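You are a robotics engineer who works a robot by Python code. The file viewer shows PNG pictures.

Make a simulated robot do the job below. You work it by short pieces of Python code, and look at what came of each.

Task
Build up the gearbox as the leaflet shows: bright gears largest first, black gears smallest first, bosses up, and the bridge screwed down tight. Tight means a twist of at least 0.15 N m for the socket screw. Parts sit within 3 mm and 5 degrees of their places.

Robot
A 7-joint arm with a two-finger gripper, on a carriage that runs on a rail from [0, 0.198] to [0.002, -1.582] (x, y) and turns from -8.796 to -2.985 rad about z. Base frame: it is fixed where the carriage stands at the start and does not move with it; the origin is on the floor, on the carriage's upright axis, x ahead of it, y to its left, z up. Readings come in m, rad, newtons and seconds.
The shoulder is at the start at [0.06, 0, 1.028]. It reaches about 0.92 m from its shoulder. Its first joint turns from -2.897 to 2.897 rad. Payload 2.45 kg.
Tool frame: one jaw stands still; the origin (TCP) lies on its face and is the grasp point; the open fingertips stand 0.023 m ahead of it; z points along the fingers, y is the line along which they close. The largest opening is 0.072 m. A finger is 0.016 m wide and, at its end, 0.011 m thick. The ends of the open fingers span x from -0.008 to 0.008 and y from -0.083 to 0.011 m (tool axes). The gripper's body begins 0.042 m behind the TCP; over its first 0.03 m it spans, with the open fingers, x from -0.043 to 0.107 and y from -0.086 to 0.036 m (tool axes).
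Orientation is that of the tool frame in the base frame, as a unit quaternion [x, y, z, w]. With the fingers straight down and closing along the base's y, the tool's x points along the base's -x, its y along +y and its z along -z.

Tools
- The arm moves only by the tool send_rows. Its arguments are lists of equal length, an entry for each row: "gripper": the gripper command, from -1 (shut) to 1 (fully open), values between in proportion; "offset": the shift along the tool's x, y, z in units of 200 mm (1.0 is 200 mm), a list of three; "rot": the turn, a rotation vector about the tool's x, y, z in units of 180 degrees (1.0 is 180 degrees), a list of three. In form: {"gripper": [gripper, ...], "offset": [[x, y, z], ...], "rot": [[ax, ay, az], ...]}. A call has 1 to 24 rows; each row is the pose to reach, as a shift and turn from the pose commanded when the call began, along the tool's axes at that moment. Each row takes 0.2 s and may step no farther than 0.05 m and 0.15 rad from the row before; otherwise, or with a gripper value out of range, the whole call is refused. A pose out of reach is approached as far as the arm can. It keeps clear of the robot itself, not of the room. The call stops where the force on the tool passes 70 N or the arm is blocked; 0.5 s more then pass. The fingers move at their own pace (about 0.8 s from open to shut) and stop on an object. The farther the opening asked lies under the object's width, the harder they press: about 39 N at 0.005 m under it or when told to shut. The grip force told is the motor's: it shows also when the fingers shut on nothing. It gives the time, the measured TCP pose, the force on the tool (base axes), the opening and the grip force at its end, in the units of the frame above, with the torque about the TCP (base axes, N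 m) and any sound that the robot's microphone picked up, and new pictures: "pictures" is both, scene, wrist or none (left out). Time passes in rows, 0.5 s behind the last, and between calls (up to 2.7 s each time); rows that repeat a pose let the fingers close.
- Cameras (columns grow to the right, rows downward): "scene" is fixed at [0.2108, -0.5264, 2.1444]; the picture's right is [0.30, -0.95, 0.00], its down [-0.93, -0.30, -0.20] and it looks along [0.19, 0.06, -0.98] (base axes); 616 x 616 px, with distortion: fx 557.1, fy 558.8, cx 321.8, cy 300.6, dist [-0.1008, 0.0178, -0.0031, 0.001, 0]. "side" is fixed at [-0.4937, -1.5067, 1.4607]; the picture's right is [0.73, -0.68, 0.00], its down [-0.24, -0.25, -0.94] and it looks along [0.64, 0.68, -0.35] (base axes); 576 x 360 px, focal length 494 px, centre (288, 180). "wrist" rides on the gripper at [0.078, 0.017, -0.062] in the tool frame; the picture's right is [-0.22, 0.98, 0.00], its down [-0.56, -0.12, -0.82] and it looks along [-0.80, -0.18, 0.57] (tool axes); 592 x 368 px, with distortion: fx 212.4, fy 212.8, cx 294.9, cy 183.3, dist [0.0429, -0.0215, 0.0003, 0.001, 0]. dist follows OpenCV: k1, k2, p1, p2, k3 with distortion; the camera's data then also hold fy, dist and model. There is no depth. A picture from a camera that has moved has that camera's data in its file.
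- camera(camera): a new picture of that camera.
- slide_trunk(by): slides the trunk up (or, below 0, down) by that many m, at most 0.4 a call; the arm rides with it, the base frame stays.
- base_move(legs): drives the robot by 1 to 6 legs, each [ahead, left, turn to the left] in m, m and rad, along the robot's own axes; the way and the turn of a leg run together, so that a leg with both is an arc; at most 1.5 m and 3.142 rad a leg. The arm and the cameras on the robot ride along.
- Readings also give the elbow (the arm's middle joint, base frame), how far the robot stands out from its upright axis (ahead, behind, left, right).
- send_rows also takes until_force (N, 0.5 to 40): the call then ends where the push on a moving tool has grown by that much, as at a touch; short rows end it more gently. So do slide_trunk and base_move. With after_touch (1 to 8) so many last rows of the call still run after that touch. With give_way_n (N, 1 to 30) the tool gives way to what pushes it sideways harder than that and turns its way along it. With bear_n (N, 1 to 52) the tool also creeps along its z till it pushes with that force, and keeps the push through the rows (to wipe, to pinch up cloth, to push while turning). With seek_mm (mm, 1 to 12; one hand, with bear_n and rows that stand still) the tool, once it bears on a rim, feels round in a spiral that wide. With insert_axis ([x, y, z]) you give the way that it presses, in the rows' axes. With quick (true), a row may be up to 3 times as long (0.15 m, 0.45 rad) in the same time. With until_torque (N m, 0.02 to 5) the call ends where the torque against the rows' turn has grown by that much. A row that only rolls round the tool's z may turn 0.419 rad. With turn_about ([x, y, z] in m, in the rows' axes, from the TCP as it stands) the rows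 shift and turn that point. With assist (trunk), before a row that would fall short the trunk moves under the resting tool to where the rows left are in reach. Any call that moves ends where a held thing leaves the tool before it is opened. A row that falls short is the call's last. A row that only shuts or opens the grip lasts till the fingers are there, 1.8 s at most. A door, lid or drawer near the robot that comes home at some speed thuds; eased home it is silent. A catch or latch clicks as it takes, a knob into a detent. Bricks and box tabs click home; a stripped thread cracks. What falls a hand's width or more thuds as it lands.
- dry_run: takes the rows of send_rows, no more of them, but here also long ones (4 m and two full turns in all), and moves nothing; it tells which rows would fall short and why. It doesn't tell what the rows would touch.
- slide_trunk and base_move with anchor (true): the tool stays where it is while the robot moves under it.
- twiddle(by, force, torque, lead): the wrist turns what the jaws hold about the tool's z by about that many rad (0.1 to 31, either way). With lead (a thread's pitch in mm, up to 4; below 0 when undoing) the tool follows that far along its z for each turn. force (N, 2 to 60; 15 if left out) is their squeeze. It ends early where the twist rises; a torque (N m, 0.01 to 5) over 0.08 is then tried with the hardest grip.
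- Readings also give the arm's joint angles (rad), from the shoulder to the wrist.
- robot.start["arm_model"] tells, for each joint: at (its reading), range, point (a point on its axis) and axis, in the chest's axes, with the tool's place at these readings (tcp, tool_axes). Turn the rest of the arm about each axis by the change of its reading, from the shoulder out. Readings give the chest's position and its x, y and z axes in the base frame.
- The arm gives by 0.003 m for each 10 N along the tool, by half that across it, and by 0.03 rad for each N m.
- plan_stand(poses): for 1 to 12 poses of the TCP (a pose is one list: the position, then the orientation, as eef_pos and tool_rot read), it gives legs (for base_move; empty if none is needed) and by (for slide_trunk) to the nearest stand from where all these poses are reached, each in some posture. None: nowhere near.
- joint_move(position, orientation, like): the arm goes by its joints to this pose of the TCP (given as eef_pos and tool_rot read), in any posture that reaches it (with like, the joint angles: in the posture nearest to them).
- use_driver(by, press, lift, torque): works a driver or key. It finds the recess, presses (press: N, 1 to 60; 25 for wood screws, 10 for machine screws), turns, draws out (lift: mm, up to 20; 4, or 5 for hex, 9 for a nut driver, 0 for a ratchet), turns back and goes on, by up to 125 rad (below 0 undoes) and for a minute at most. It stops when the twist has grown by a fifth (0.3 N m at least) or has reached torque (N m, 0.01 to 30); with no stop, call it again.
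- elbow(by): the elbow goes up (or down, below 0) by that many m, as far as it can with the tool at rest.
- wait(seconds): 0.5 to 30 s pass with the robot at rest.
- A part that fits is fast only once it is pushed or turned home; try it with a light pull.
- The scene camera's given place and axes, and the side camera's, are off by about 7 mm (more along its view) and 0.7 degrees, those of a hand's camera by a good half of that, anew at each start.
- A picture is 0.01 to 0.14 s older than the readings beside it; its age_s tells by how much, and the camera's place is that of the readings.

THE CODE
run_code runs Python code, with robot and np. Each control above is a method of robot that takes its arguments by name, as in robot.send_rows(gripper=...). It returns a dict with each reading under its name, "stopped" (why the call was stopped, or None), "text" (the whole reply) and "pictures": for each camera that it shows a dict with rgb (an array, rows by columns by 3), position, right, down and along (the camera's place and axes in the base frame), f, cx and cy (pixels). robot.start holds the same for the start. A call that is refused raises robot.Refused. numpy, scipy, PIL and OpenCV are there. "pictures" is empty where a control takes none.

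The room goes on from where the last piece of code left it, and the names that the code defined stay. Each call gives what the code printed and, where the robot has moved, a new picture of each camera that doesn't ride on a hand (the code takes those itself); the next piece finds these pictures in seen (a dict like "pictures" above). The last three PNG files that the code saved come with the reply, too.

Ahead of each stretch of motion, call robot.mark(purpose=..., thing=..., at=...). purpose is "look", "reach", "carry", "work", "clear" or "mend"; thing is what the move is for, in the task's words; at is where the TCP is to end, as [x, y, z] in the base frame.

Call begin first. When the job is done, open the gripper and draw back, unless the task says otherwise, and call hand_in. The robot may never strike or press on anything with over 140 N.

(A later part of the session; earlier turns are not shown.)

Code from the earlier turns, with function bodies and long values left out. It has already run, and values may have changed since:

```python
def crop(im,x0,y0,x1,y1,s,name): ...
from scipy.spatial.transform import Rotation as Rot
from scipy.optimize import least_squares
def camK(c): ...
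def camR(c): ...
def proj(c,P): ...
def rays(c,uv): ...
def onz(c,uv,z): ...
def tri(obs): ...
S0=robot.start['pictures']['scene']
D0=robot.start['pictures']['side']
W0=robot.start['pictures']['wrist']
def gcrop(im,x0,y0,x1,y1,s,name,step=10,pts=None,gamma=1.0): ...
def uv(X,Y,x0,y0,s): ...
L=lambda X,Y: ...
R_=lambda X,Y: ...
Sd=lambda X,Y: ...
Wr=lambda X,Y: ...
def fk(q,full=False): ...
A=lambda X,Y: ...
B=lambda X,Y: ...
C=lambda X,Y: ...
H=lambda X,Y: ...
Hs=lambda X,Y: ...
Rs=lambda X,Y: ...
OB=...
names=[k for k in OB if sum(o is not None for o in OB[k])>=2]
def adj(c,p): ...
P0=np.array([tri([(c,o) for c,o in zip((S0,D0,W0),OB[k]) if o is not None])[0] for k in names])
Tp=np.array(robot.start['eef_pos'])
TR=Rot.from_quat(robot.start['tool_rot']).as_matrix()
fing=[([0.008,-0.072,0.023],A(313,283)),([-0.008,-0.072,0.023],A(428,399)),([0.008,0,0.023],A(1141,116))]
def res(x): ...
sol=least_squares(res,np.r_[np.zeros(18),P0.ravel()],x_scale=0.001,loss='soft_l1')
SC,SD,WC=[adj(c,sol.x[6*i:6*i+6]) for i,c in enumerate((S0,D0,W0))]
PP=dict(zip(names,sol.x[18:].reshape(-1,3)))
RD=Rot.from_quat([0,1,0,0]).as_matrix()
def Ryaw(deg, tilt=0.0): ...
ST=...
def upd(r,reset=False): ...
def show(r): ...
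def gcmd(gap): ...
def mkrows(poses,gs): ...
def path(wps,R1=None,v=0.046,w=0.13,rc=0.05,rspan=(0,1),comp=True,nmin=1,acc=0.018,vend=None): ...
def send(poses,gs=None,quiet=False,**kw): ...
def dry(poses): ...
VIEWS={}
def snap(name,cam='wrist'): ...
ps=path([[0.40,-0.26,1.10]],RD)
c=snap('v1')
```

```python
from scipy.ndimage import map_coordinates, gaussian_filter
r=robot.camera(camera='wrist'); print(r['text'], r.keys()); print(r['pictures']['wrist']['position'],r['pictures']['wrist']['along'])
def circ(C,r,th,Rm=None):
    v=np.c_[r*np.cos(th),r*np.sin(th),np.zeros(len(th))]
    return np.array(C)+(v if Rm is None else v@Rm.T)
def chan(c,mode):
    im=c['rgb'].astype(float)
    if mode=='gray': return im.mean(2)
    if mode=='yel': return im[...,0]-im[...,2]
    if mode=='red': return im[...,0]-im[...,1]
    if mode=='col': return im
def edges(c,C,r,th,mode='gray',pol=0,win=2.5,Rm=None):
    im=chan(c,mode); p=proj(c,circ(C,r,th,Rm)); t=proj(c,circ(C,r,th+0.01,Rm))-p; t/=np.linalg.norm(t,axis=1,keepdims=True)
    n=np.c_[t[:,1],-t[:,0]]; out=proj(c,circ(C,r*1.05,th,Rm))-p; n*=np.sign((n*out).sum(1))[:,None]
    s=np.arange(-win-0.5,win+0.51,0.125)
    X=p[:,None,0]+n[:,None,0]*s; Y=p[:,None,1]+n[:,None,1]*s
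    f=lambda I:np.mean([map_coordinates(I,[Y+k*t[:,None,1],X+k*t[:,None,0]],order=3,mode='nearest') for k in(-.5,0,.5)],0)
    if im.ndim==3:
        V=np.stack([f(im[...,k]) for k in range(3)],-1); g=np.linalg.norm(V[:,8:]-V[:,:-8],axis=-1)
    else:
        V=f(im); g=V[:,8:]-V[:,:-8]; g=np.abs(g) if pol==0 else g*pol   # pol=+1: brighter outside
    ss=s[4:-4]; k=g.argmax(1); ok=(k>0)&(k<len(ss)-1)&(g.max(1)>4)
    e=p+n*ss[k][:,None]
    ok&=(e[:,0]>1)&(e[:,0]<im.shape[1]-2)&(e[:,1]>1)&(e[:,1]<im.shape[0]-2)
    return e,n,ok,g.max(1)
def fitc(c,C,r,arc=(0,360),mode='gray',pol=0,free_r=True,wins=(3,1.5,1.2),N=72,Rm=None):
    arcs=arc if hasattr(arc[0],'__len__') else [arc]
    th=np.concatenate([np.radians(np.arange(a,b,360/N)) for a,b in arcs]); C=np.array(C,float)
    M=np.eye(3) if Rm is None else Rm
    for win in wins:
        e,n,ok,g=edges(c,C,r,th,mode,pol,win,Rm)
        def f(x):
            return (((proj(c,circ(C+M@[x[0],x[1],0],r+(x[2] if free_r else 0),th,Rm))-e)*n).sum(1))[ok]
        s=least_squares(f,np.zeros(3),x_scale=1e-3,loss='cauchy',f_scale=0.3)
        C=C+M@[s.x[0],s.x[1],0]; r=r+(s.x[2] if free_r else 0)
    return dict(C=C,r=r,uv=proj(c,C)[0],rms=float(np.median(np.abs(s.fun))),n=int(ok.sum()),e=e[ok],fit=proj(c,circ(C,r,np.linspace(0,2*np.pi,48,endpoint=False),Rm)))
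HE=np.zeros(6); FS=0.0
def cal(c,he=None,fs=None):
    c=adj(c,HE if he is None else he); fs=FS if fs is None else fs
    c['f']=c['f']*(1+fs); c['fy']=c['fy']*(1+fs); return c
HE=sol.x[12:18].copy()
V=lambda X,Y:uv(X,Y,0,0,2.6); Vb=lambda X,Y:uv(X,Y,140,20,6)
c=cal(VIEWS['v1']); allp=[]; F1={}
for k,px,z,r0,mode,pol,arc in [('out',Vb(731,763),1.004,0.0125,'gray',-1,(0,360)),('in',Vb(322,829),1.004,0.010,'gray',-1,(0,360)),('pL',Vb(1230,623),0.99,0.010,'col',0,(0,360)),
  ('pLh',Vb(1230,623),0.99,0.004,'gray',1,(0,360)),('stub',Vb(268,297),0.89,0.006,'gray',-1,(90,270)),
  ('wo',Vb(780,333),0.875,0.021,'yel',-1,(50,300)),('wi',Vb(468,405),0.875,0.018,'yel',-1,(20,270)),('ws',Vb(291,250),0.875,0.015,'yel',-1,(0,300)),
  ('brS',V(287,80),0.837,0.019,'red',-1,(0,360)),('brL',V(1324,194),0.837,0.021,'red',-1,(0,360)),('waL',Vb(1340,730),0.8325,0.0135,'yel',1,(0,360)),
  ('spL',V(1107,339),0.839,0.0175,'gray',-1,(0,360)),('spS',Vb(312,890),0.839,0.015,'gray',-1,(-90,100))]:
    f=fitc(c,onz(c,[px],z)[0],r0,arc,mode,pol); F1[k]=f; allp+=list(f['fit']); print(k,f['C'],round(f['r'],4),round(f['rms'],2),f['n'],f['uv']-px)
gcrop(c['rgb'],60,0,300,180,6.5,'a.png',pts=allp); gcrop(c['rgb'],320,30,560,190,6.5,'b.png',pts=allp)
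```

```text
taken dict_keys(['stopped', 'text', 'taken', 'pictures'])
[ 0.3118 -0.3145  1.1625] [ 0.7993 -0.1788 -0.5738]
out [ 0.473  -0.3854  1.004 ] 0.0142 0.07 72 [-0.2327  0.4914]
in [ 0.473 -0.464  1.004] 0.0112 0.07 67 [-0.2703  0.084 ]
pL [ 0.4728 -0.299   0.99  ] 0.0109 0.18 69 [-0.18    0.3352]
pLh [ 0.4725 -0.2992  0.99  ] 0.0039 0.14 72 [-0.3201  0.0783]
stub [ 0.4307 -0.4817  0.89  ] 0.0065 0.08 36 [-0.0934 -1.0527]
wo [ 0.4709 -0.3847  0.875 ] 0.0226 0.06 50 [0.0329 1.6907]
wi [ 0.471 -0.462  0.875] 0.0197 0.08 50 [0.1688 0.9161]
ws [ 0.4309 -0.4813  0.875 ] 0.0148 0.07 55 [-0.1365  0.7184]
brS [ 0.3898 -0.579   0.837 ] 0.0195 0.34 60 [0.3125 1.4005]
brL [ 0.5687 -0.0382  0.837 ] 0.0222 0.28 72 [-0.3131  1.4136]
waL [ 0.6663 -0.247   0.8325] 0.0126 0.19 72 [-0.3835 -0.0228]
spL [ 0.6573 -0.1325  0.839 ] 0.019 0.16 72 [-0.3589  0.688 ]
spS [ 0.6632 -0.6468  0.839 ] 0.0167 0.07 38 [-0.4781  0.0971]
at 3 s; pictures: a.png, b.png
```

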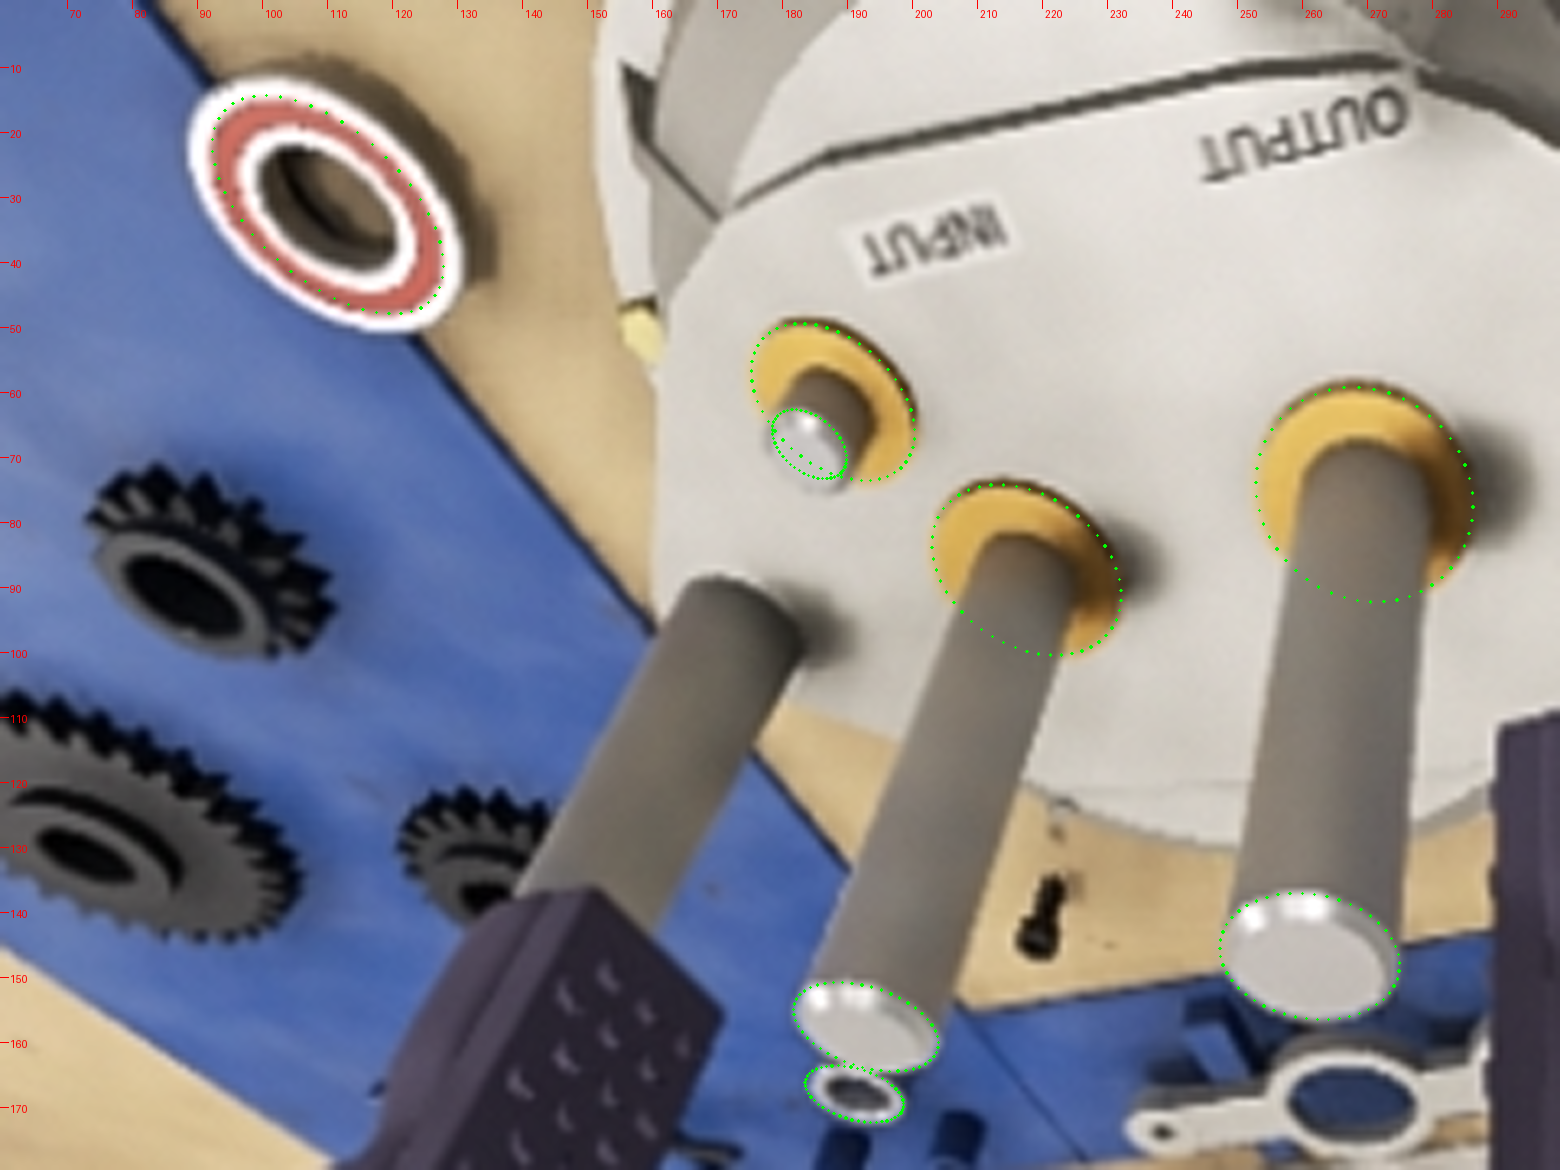

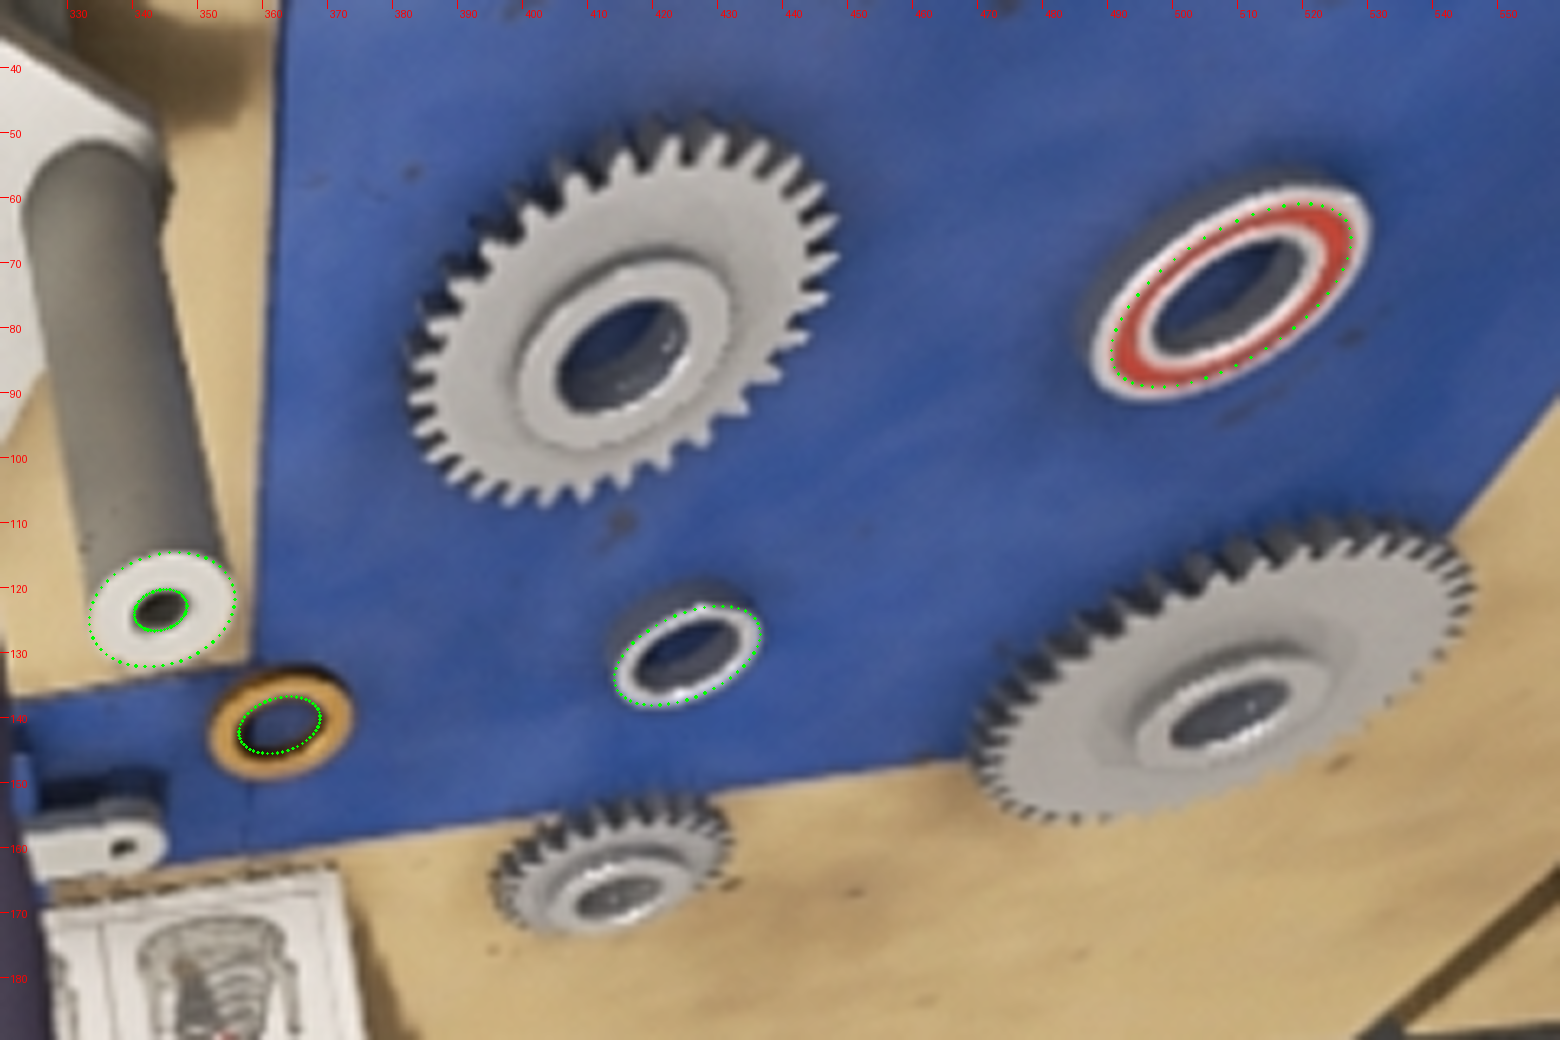

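```python
print(ST['last']['text'])
Ba=lambda X,Y:uv(X,Y,60,0,6.5); Bb=lambda X,Y:uv(X,Y,320,30,6.5)
OBS={}  # (view,name)->(uv,sigma)
for k in OB:
    for v,o in zip(('scene','side','start'),OB[k]):
        if o is not None and k!='brg1': OBS[(v,k)]=(o,0.35)
for k,n in [('pLh','pL'),('brS','brS'),('brL','brL'),('waL','waL'),('spL','spL'),('spS','spS'),('wo','wo'),('wi','wi'),('ws','ws')]: OBS[('v1',n)]=(F1[k]['uv'],0.25)
OBS[('v1','out')]=(Vb(731,770),0.4); OBS[('v1','in')]=(Vb(320,833),0.4); OBS[('v1','stub')]=(Vb(266,301),0.4)
OBS[('v1','B1')]=(Ba(181,598),0.4); OBS[('v1','B4')]=(Ba(87,856),0.4); OBS[('v1','G3')]=(Bb(624,357),0.3); OBS[('v1','G1')]=(Bb(1232,713),0.3); OBS[('v1','G4')]=(Bb(617,897),0.3)
OBS[('v1','s1')]=(Vb(478,753),0.4)
OBS[('v1','m6')]=(Vb(414,812),0.5)
OBS[('scene','wo')]=(H(492,520),0.4); OBS[('scene','wi')]=(H(778,605),0.4); OBS[('scene','ws')]=(H(802,772),0.3)
OBS[('side','wo')]=(Hs(531,566),0.4); OBS[('side','ws')]=(Hs(651,699),0.4)
OBS[('v1','bhR')]=(Vb(594,925),0.3); OBS[('v1','bhL')]=(Vb(1194,843),0.3)
OBS[('scene','bhL')]=(L(1074,356),0.3); OBS[('scene','bhR')]=(R_(332,142),0.3)
FING=[('start',[0.008,-0.072,0.023],A(313,283),0.7),('start',[-0.008,-0.072,0.023],A(428,399),0.7),('start',[0.008,0,0.023],A(1141,116),1.0)]
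NOMP=np.array([0.0784,0.0174,-0.0618]); NOMR=camR(VIEWS['v1'])@RD   # rows: camera axes in tool frame
def nomcam():
    c=dict(W0); c['position']=NOMP.copy(); c['right'],c['down'],c['along']=NOMR; return c
VERT=[('out','wo'),('in','wi'),('stub','ws')]; SAMEZ=[['m1','m2','m3','m4','m5','m6'],['pL','pR'],['wo','wi','ws'],['out','in'],['bhL','bhR'],['G2','G3','B1','B2','B4']]
ZPRI={}
def BA(verbose=True,fsig=0.004):
    global HE,FS,SC,SD,PP
    cnt={}
    for v,k in OBS: cnt[k]=cnt.get(k,0)+1
    nm=[k for k in cnt if cnt[k]>=2]; vs=sorted({v for v,k in OBS if v not in('scene','side')})
    ini=lambda v:SC if v=='scene' else SD if v=='side' else cal(VIEWS[v])
    P0=np.array([PP[k] if k in PP else tri([(ini(v),o[0]) for (v,kk),o in OBS.items() if kk==k])[0] for k in nm])
    byv={v:[(nm.index(k),o) for (vv,k),o in OBS.items() if vv==v and k in nm] for v in vs+['scene','side']}
    byv={v:(np.array([i for i,o in l]),np.array([o[0] for i,o in l]),np.array([o[1] for i,o in l])) for v,l in byv.items() if l}
    n0=19+6*len(vs)
    def cams(x):
        cs={'scene':adj(S0,x[:6]),'side':adj(D0,x[6:12])}
        for i,v in enumerate(vs): cs[v]=adj(cal(VIEWS[v],x[12:18],x[18]),x[19+6*i:25+6*i])
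        return cs
    def res(x):
        cs=cams(x); P=x[n0:].reshape(-1,3); r=[]
        for v,(ii,o,s) in byv.items(): r.append(((proj(cs[v],P[ii])-o)/s[:,None]).ravel())
        for i,s in enumerate((1,1,0.55)): r.append(np.r_[x[6*i:6*i+3]/np.array([.004,.004,.009])/s,x[6*i+3:6*i+6]/0.008/s])
        r.append([x[18]/fsig])
        for i in range(len(vs)): r.append(np.r_[x[19+6*i:22+6*i]/0.0003,x[22+6*i:25+6*i]/0.0008])
        for g in SAMEZ:
            z=np.array([P[nm.index(k),2] for k in g if k in nm]); r.append((z-z.mean())/0.0004)
        for a,b in VERT: r.append((P[nm.index(a),:2]-P[nm.index(b),:2])/0.0004)
        for k,(z,s) in ZPRI.items(): r.append([(P[nm.index(k),2]-z)/s])
        nc=cal(nomcam(),x[12:18],x[18])
        for v,p,o,s in FING: r.append((proj(nc,p)[0]-o)/s)
        return np.concatenate(r)
    x0=np.r_[np.zeros(12),HE,FS,np.zeros(6*len(vs)),P0.ravel()]
    s=least_squares(res,x0,x_scale=0.001,loss='soft_l1')
    cov=np.linalg.inv(s.jac.T@s.jac); sd=np.sqrt(np.diag(cov))
    HE=s.x[12:18].copy(); FS=s.x[18]; cs=cams(s.x); SC,SD=cs['scene'],cs['side']; PP.update(zip(nm,s.x[n0:].reshape(-1,3)))
    print('HE',HE,'+-',sd[12:18],'FS',round(FS,4),round(sd[18],4),'rms',np.sqrt(np.mean(s.fun**2)).round(2),'fing',s.fun[-2*len(FING):].round(1))
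    print('cam in tool',cal(nomcam())['position'])
    if verbose:
        for i,k in enumerate(nm):
            if verbose is True or k in verbose: print(k,PP[k],(sd[n0+3*i:n0+3*i+3]*1000).round(1),{v:float(np.linalg.norm(proj(cs[v],PP[k])[0]-o[0]).round(1)) for (v,kk),o in OBS.items() if kk==k})
    return s
s=BA()
```

```text
time_s: 2.6
eef_pos: [0.3902, -0.332, 1.1001]
tool_rot: [0.0, 1.0, 0.0, 0.0]
contact_force: [-0.2, 1.1, -0.7]
torque: [0.01, 0.01, 0.01]
finger_gap: 0.072
grip_force: 0.1
joint angles: [0.674, 0.323, -0.145, 1.742, -0.304, 1.274, -1.19]
elbow: [0.1835, -0.1071, 1.4015]
joints allow a turn about the tool's z of: [6.109, -1.92]
trunk travel left (down, up): [-0.511, 0.079]
robot x, y, heading: [0.0004, 0.0007, 0.004]
stands out: [0.452, 0.228, 0.408, 1.793]
chest position: [0.0009, -0.0, 1.0281]
chest axes: [[1.0, 0.0, -0.0001], [0.0, 1.0, 0.0], [0.0001, 0.0, 1.0]]
HE [ 0.0006  0.0038  0.0114  0.0112 -0.003   0.0032] +- [0.0005 0.0005 0.0012 0.0021 0.002  0.0018] FS 0.002 0.003 rms 0.56 fing [-1.1 -1.7  2.5  0.4 -0.1  1.6]
cam in tool [ 0.067   0.0155 -0.0584]
m1 [0.3345 0.0752 0.8217] [1.7 2.  1.4] {'scene': 0.1, 'side': 0.1, 'start': 0.1}
m2 [ 0.3341 -0.2542  0.8216] [1.4 1.2 1.4] {'scene': 0.1, 'side': 0.3, 'start': 0.1}
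m3 [ 0.3337 -0.5954  0.8215] [1.4 1.2 1.4] {'scene': 0.1, 'side': 0.3, 'start': 0.3}
m4 [ 0.3326 -0.8945  0.8216] [1.8 1.9 1.4] {'scene': 0.2, 'side': 0.3}
m5 [ 0.7416 -0.8957  0.8217] [2.4 2.2 1.4] {'scene': 0.3, 'side': 0.2, 'start': 0.5}
m6 [ 0.6479 -0.595   0.8216] [2.  1.7 1.4] {'scene': 0.6, 'side': 0.9, 'v1': 0.4}
out [ 0.473  -0.3853  1.0043] [1.2 0.9 1.1] {'scene': 0.1, 'side': 0.1, 'start': 0.2, 'v1': 0.2}
in [ 0.473  -0.4635  1.0044] [1.2 1.  1.1] {'scene': 0.2, 'side': 0.2, 'v1': 0.1}
pL [ 0.4735 -0.2991  0.9884] [1.3 0.8 1.3] {'scene': 0.2, 'side': 0.1, 'start': 0.3, 'v1': 0.1}
pR [ 0.4733 -0.5367  0.9885] [1.4 1.2 1.3] {'scene': 0.1, 'side': 0.2, 'start': 0.4}
stub [ 0.4326 -0.483   0.8893] [1.1 1.  1.4] {'scene': 0.2, 'side': 0.2, 'v1': 0.3}
B1 [ 0.45   -0.6841  0.8429] [1.4 1.4 1.3] {'scene': 0.1, 'side': 0.1, 'start': 0.3, 'v1': 0.2}
B2 [ 0.5539 -0.6898  0.8428] [1.6 1.5 1.4] {'scene': 0.0, 'side': 0.1, 'start': 0.2}
B3 [ 0.4542 -0.9868  0.8377] [2.  2.1 1.7] {'scene': 0.2, 'side': 0.2}
B4 [ 0.5113 -0.7935  0.8428] [1.6 1.7 1.3] {'scene': 0.1, 'side': 0.1, 'start': 0.2, 'v1': 0.1}
blueS [ 0.3537 -0.8029  0.8368] [1.6 1.6 1.6] {'scene': 0.1, 'side': 0.1, 'start': 0.2}
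spS [ 0.6647 -0.647   0.8375] [1.8 1.6 1.6] {'scene': 0.4, 'side': 0.1, 'start': 0.4, 'v1': 0.2}
brS [ 0.3912 -0.582   0.8324] [1.2 1.2 1.4] {'scene': 0.1, 'side': 0.3, 'start': 0.2, 'v1': 0.1}
waS [ 0.3167 -0.5495  0.8261] [1.4 1.1 1.6] {'scene': 0.1, 'side': 0.2, 'start': 0.2}
pin [ 0.344  -0.3501  0.8405] [1.4 1.1 1.7] {'scene': 0.1, 'side': 0.3, 'start': 0.2}
G1 [0.7137 0.0314 0.8426] [2.3 2.2 2. ] {'scene': 0.3, 'side': 0.6, 'start': 0.1, 'v1': 0.2}
G2 [ 0.3881 -0.0214  0.8429] [1.6 1.7 1.3] {'scene': 0.1, 'side': 0.3, 'start': 0.2}
G3 [ 0.5495 -0.1751  0.8429] [1.5 1.3 1.4] {'scene': 0.2, 'side': 0.8, 'start': 0.2, 'v1': 0.2}
G4 [ 0.7737 -0.1265  0.8402] [2.4 1.8 2.1] {'scene': 0.1, 'start': 0.2, 'v1': 0.0}
blueL [0.4319 0.1227 0.8322] [2.  2.2 1.9] {'scene': 0.1, 'side': 0.1, 'start': 0.1}
spL [ 0.659  -0.1319  0.8376] [2.  1.6 1.9] {'scene': 0.0, 'side': 0.2, 'start': 0.3, 'v1': 0.1}
brL [ 0.5705 -0.0369  0.8348] [1.8 1.9 1.8] {'scene': 0.1, 'side': 0.1, 'start': 0.2, 'v1': 0.1}
waL [ 0.6698 -0.2464  0.8296] [2.  1.3 1.9] {'scene': 0.2, 'side': 0.2, 'v1': 0.1}
s1 [ 0.599  -0.5357  0.8472] [1.6 1.4 1.7] {'scene': 0.1, 'side': 0.2, 'v1': 0.3}
s2 [ 0.6186 -0.7413  0.8528] [1.9 1.7 1.8] {'scene': 0.1, 'side': 0.1}
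wo [ 0.473  -0.3854  0.8711] [1.2 0.9 1.4] {'v1': 0.1, 'scene': 0.2, 'side': 0.1}
wi [ 0.4731 -0.4636  0.8711] [1.2 1.  1.4] {'v1': 0.0, 'scene': 0.2}
ws [ 0.4325 -0.483   0.871 ] [1.1 1.  1.3] {'v1': 0.0, 'scene': 0.1, 'side': 0.2}
bhR [ 0.6954 -0.5377  0.8497] [1.8 1.5 1.8] {'v1': 0.0, 'scene': 0.0}
bhL [ 0.6958 -0.2998  0.8498] [1.8 1.3 1.8] {'v1': 0.0, 'scene': 0.0}
at 3 s; pictures: none, as the robot has not moved
```

```python
r=send(path([[0.7137,0.059,1.02],[0.7137,0.059,0.905]],RD,rc=0.1),gcmd(0.058))
c=cal(snap('v2')); print(VIEWS['v2']['position']-ST['p'],VIEWS['v2']['along'],VIEWS['v2']['right'])
gcrop(c['rgb'],0,0,592,368,2.6,'a.png',step=20,pts=proj(c,list(PP.values())))
gcrop(c['rgb'],130,0,390,180,6,'b.png')
```

```text
t 6.2 p [0.7131, 0.0597, 0.9034] rv [0. 0. 0.] F [0.0, 0.0, 0.1] T [0.01, 0.02, -0.01] gap 0.0582 gf 0.1 q [-0.094, 0.983, -0.005, 1.138, -0.325, 1.203, -0.241] stop: None
   > joints allow a turn about the tool's z of: [4.712, -3.142]
[-0.0786  0.018   0.0613] [ 0.7984 -0.1777 -0.5753] [0.2173 0.9761 0.0002]
at 6 s; pictures: scene, side, a.png, b.png
```

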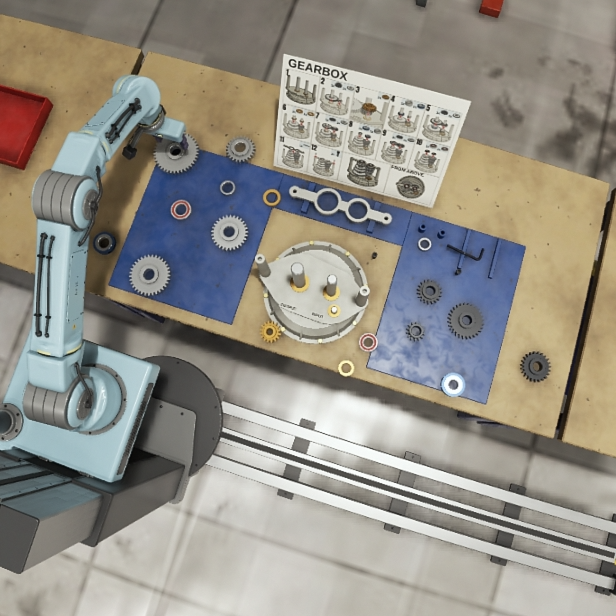

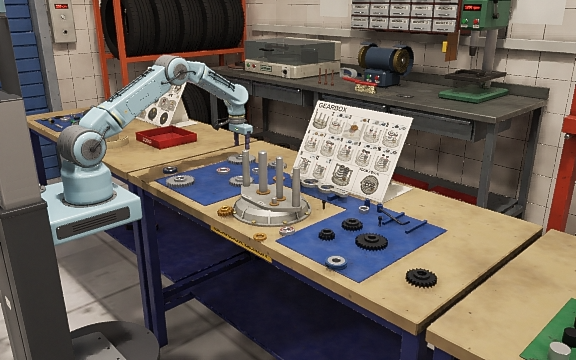

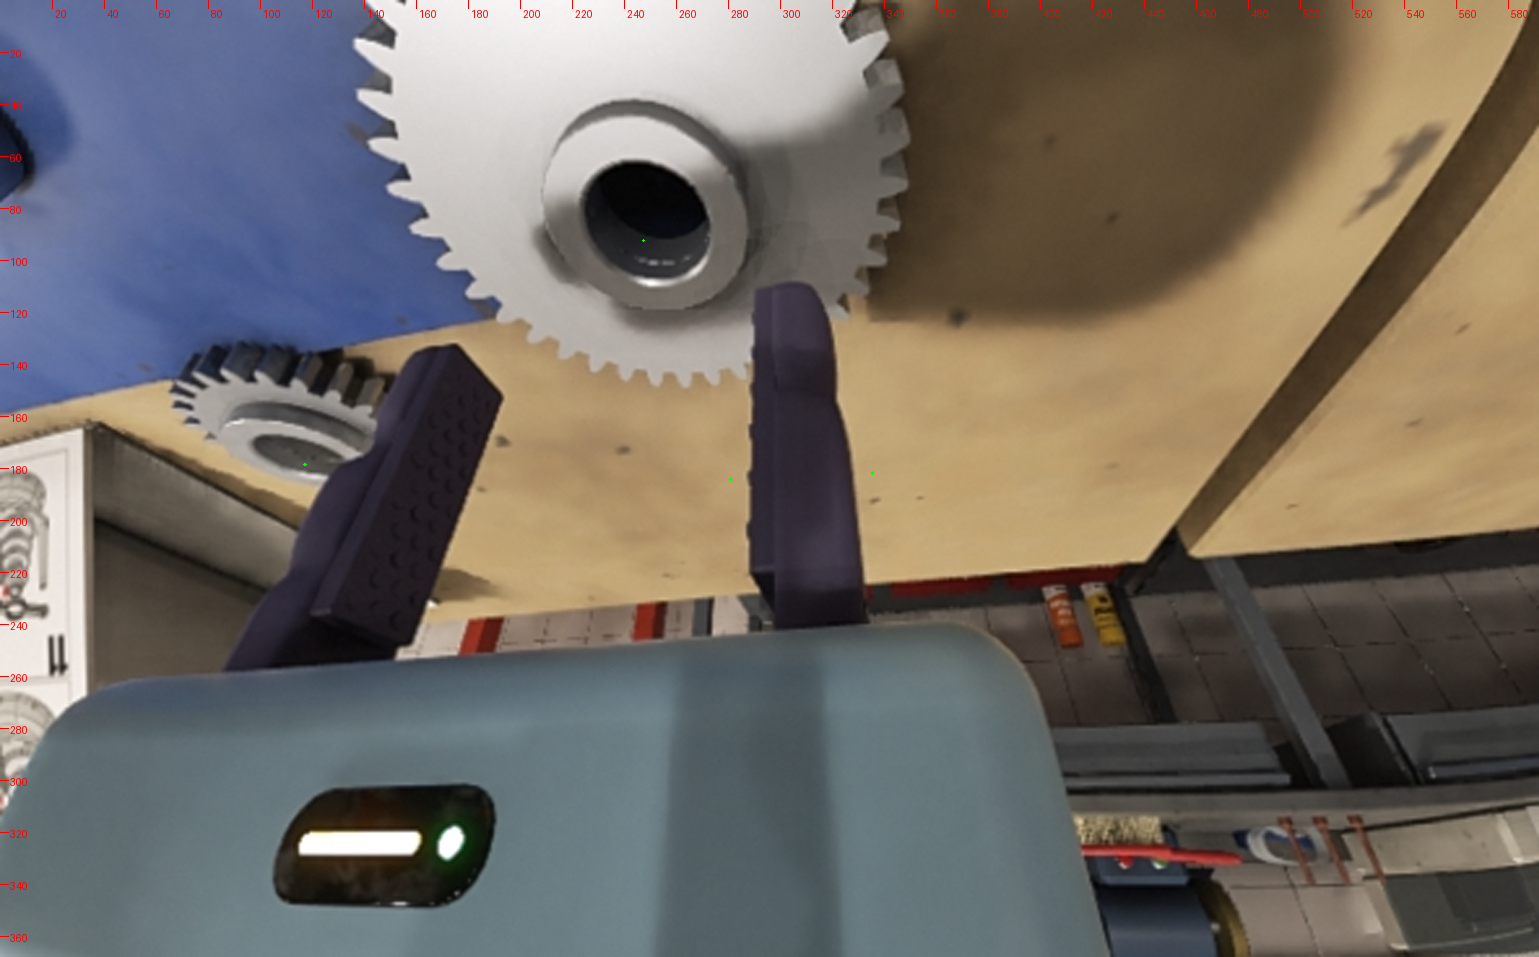

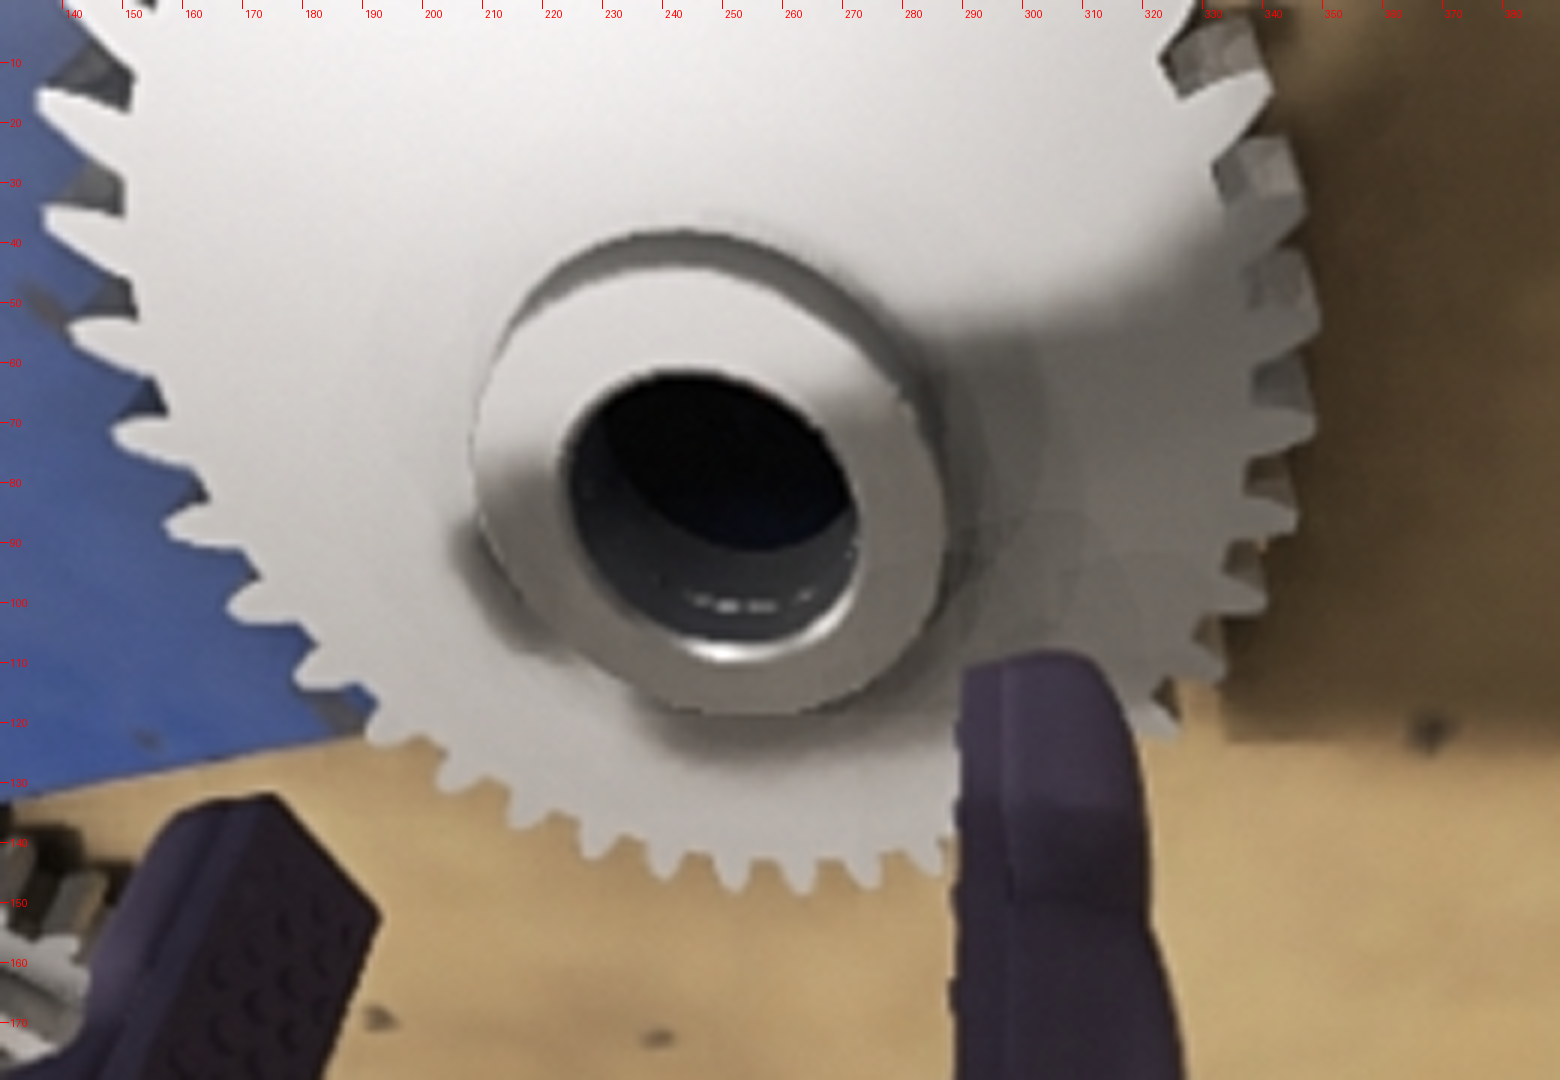

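```python
V2=lambda X,Y:uv(X,Y,130,0,6)
c=cal(VIEWS['v2']); allp=[]
f1=fitc(c,onz(c,[V2(712,505)],0.8426)[0],0.022,(120,220),'gray',-1); print(f1['C'],f1['r'],f1['rms'])
f2=fitc(c,f1['C'],0.0225,[(130,230),(-25,60)],'gray',-1); print(f2['C'],f2['r'],f2['rms'],f2['n'])
f3=fitc(c,f2['C'],0.0150,(100,260),'gray',1); print(f3['C'],f3['r'],f3['rms'],f3['n'])
for f in (f2,f3): allp+=list(f['fit'])
gcrop(c['rgb'],190,20,310,140,10,'a.png',pts=allp)
gcrop(c['rgb'],60,110,220,270,8,'b.png',gamma=0.6)
gcrop(VIEWS['v1']['rgb'],60,110,220,270,8,'c.png',gamma=0.6)
```

```text
[0.7101 0.0339 0.8426] 0.021801715452666667 0.17483158555812578
[0.7109 0.0338 0.8426] 0.02257261069161981 0.1599140053432341 37
[0.7112 0.0333 0.8426] 0.014987353358154164 0.16499807145928064 29
at 6 s; pictures: a.png, b.png, c.png
```

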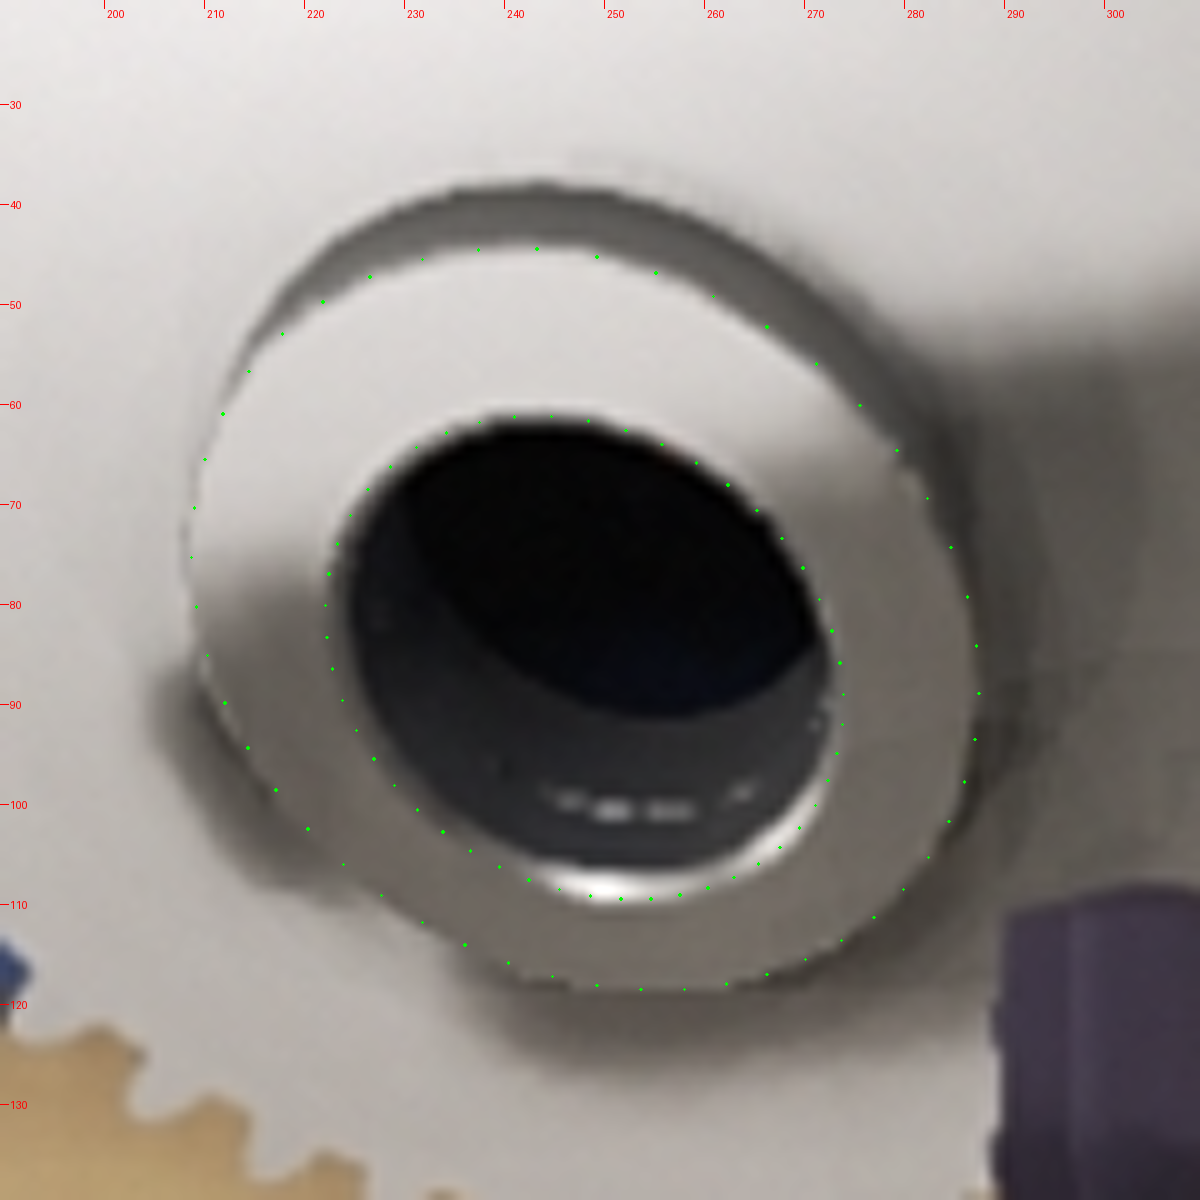

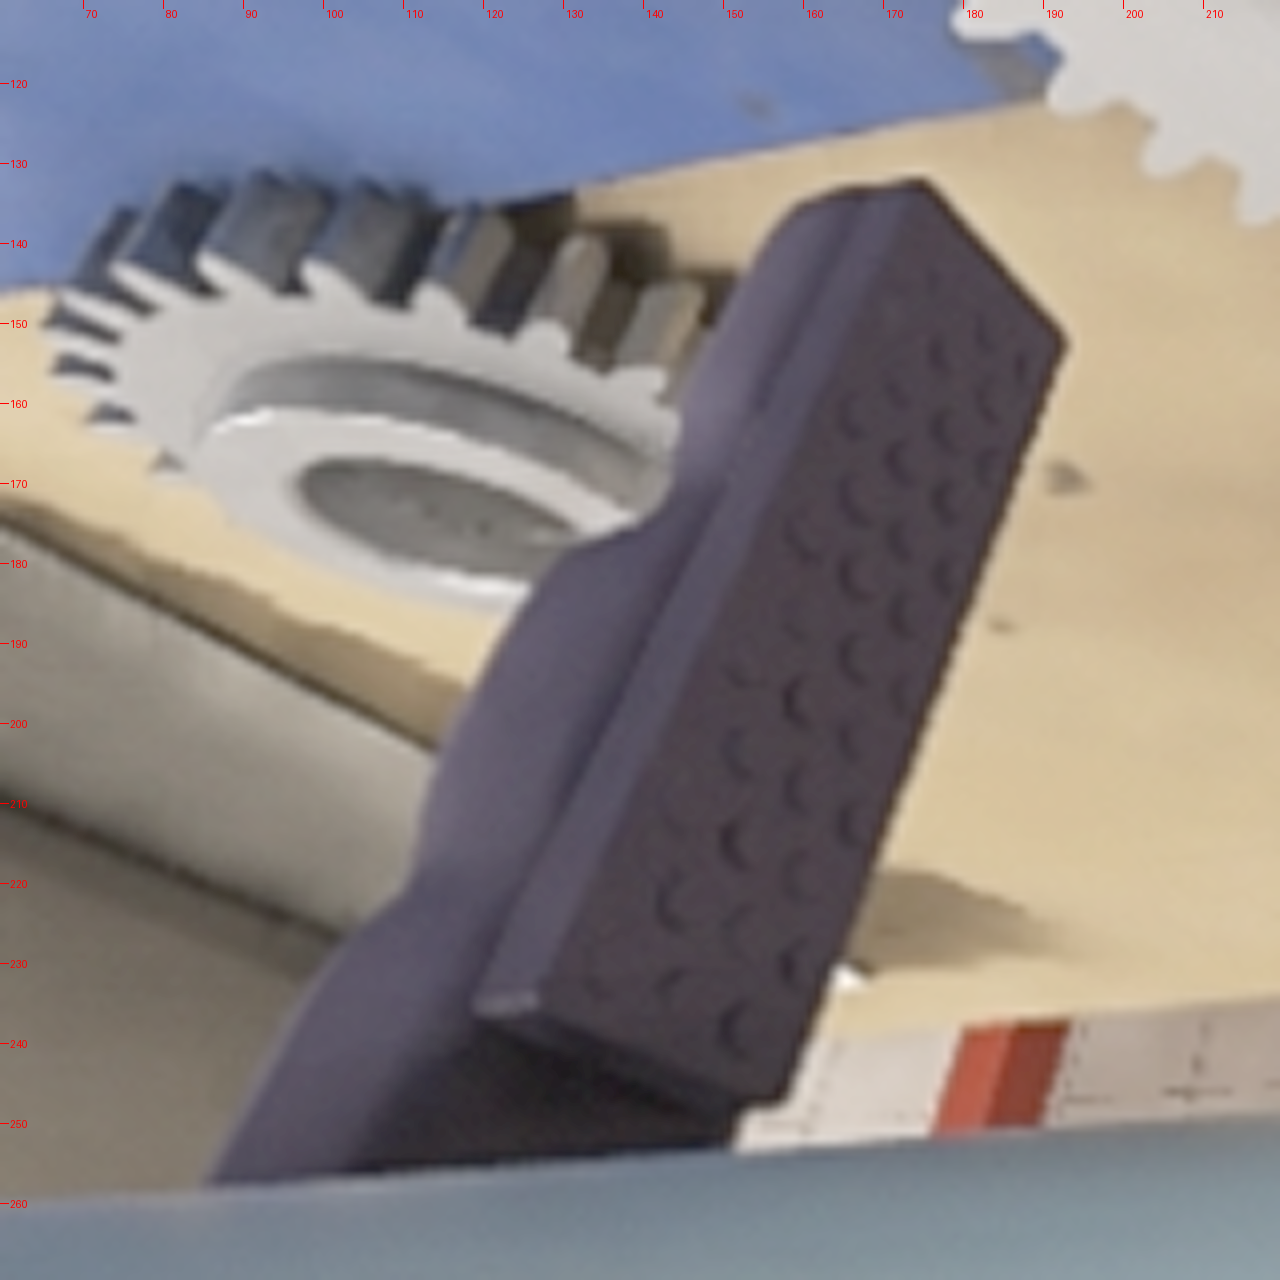

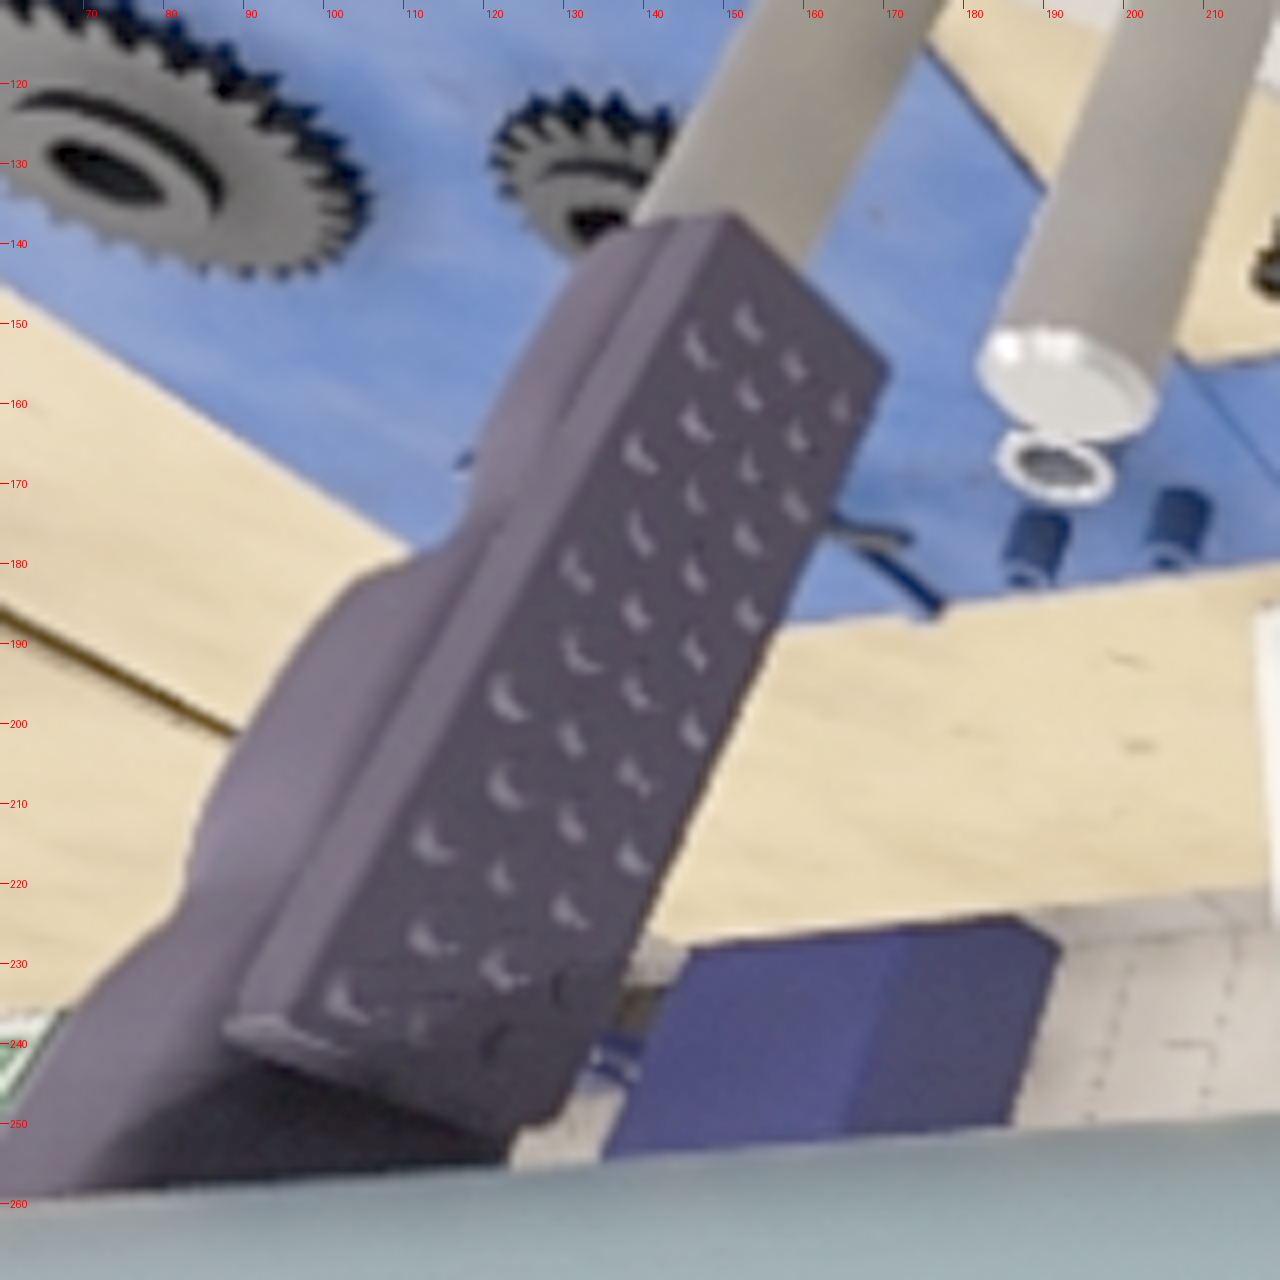

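```python
Fb=lambda X,Y:uv(X,Y,60,110,8)
FING=[('v1',[0.008,-0.072,0.023],Fb(737,210),0.6),('v1',[-0.008,-0.072,0.023],Fb(893,370),0.6),('start',[0.008,0,0.023],A(1141,116),0.8),
('v2',[0.008,-0.0581,0.023],Fb(930,177),0.6),('v2',[-0.008,-0.0581,0.023],Fb(1070,342),0.6)]
OBS[('v2','G1')]=((f2['uv']+f3['uv'])/2,0.3)
f4=fitc(c,onz(c,[Fb(455,520)],0.840)[0],0.015,[(60,240)],'gray',1,free_r=False); print(f4['C'],f4['rms'])
OBS[('v2','G4')]=(f4['uv'],0.6)
s=BA(['G1','G4','out','in','pL','wo','m2','G3'])
c=cal(VIEWS['v2'])
f2=fitc(c,PP['G1'],0.0225,[(130,230),(-25,60)],'gray',-1); print(f2['C'],f2['r'],f2['rms'],f2['n'])
# boss height: base edge on the near side
for h in (0.005,0.006,0.007,0.008,0.009):
    f=fitc(c,f2['C']-[0,0,h],f2['r'],(130,230),'gray',1,free_r=False); print(h,f['C']-f2['C'],f['rms'])
```

```text
[ 0.7714 -0.1245  0.84  ] 0.1922671846471282
HE [ 0.0006  0.004   0.0112  0.0097 -0.0049  0.0052] +- [0.0004 0.0004 0.001  0.0021 0.0017 0.0014] FS 0.0016 0.0028 rms 0.58 fing [-1.3 -0.9  2.3  0.5 -0.5  2.1 -0.6 -1.2  2.4  0.6]
cam in tool [ 0.0671  0.0155 -0.0587]
m2 [ 0.3329 -0.2538  0.8216] [1.1 1.  1.2] {'scene': 0.1, 'side': 0.3, 'start': 0.2}
out [ 0.4723 -0.3845  1.0044] [0.9 0.8 1. ] {'scene': 0.1, 'side': 0.1, 'start': 0.2, 'v1': 0.3}
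in [ 0.4725 -0.4627  1.0045] [1.  0.9 1. ] {'scene': 0.2, 'side': 0.2, 'v1': 0.1}
pL [ 0.4726 -0.2985  0.9884] [1.  0.7 1.2] {'scene': 0.2, 'side': 0.2, 'start': 0.2, 'v1': 0.0}
G1 [0.7117 0.0332 0.8415] [1.  0.8 1.4] {'scene': 0.4, 'side': 0.6, 'start': 0.3, 'v1': 0.2, 'v2': 0.1}
G3 [ 0.5479 -0.1742  0.8429] [1.  1.  1.1] {'scene': 0.2, 'side': 0.8, 'start': 0.1, 'v1': 0.2}
G4 [ 0.772  -0.1249  0.8397] [0.9 1.1 1.1] {'scene': 0.1, 'start': 0.2, 'v1': 0.1, 'v2': 0.1}
wo [ 0.4722 -0.3846  0.8712] [0.9 0.8 1.2] {'v1': 0.1, 'scene': 0.2, 'side': 0.1}
[0.7114 0.0336 0.8415] 0.022807021428725677 0.1676968986704292 37
0.005 [-0.0009  0.0004 -0.005 ] 0.07606882916216082
0.006 [-0.0005  0.0001 -0.006 ] 0.07809669279578346
0.007 [-0.0002 -0.0003 -0.007 ] 0.12423031740368859
0.008 [ 0.0001 -0.0006 -0.008 ] 0.16551108158570677
0.009 [ 0.0004 -0.0009 -0.009 ] 0.1758854871856119
at 6 s; pictures: none, as the robot has not moved
```

```python
robot.mark(purpose='reach',thing='largest bright gear',at=[0.7114,0.058,0.858])
def line(p,step=0.005,R=None,comp=True):
    ep=ST['p']-ST['cp'] if comp else 0; a=ST['cp']; b=np.array(p)-ep; n=max(1,int(np.ceil(np.linalg.norm(b-a)/step)))
    return [(a+(b-a)*(i+1)/n,ST['cR'] if R is None else R) for i in range(n)]
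ps=path([[0.7114,0.0582,0.880],[0.7114,0.0582,0.853]],None,v=0.005,acc=0.005,rc=0.01,vend=0.002)
print(len(ps))
r=send(ps,until_force=3)
print(r['text'])
c=cal(snap('v3')); gcrop(c['rgb'],130,40,390,220,6,'b.png')
```

```text
12
t 9.1 p [0.7099, 0.0585, 0.8598] rv [0. 0. 0.] F [0.3, -0.4, 0.6] T [0.03, -0.03, -0.01] gap 0.0582 gf 0.3 q [-0.091, 1.037, 0.0, 1.161, -0.298, 1.107, -0.209] stop: stopped in row 12: the force on the tool changed by as much as was asked; the commanded pose now lies on the row's line, as far along as the tool got
   > joints allow a turn about the tool's z of: [4.538, -3.142]
   > stopped in row 12: the force on the tool changed by as much as was asked; the commanded pose now lies on the row's line, as far along as the tool got
time_s: 9.1
eef_pos: [0.7099, 0.0585, 0.8598]
tool_rot: [0.0, 1.0, 0.0, 0.0]
contact_force: [0.3, -0.4, 0.6]
torque: [0.03, -0.03, -0.01]
finger_gap: 0.0582
grip_force: 0.3
joint angles: [-0.091, 1.037, 0.0, 1.161, -0.298, 1.107, -0.209]
elbow: [0.4266, 0.0357, 1.2048]
joints allow a turn about the tool's z of: [4.538, -3.142]
trunk travel left (down, up): [-0.511, 0.079]
robot x, y, heading: [0.0004, 0.0007, 0.004]
stands out: [0.764, 0.228, 0.408, 1.793]
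chest position: [0.0008, -0.0, 1.0281]
chest axes: [[1.0, 0.0, 0.0], [0.0, 1.0, 0.0], [0.0, 0.0, 1.0]]
stopped in row 12: the force on the tool changed by as much as was asked; the commanded pose now lies on the row's line, as far along as the tool got
at 9 s; pictures: scene, side, b.png
```

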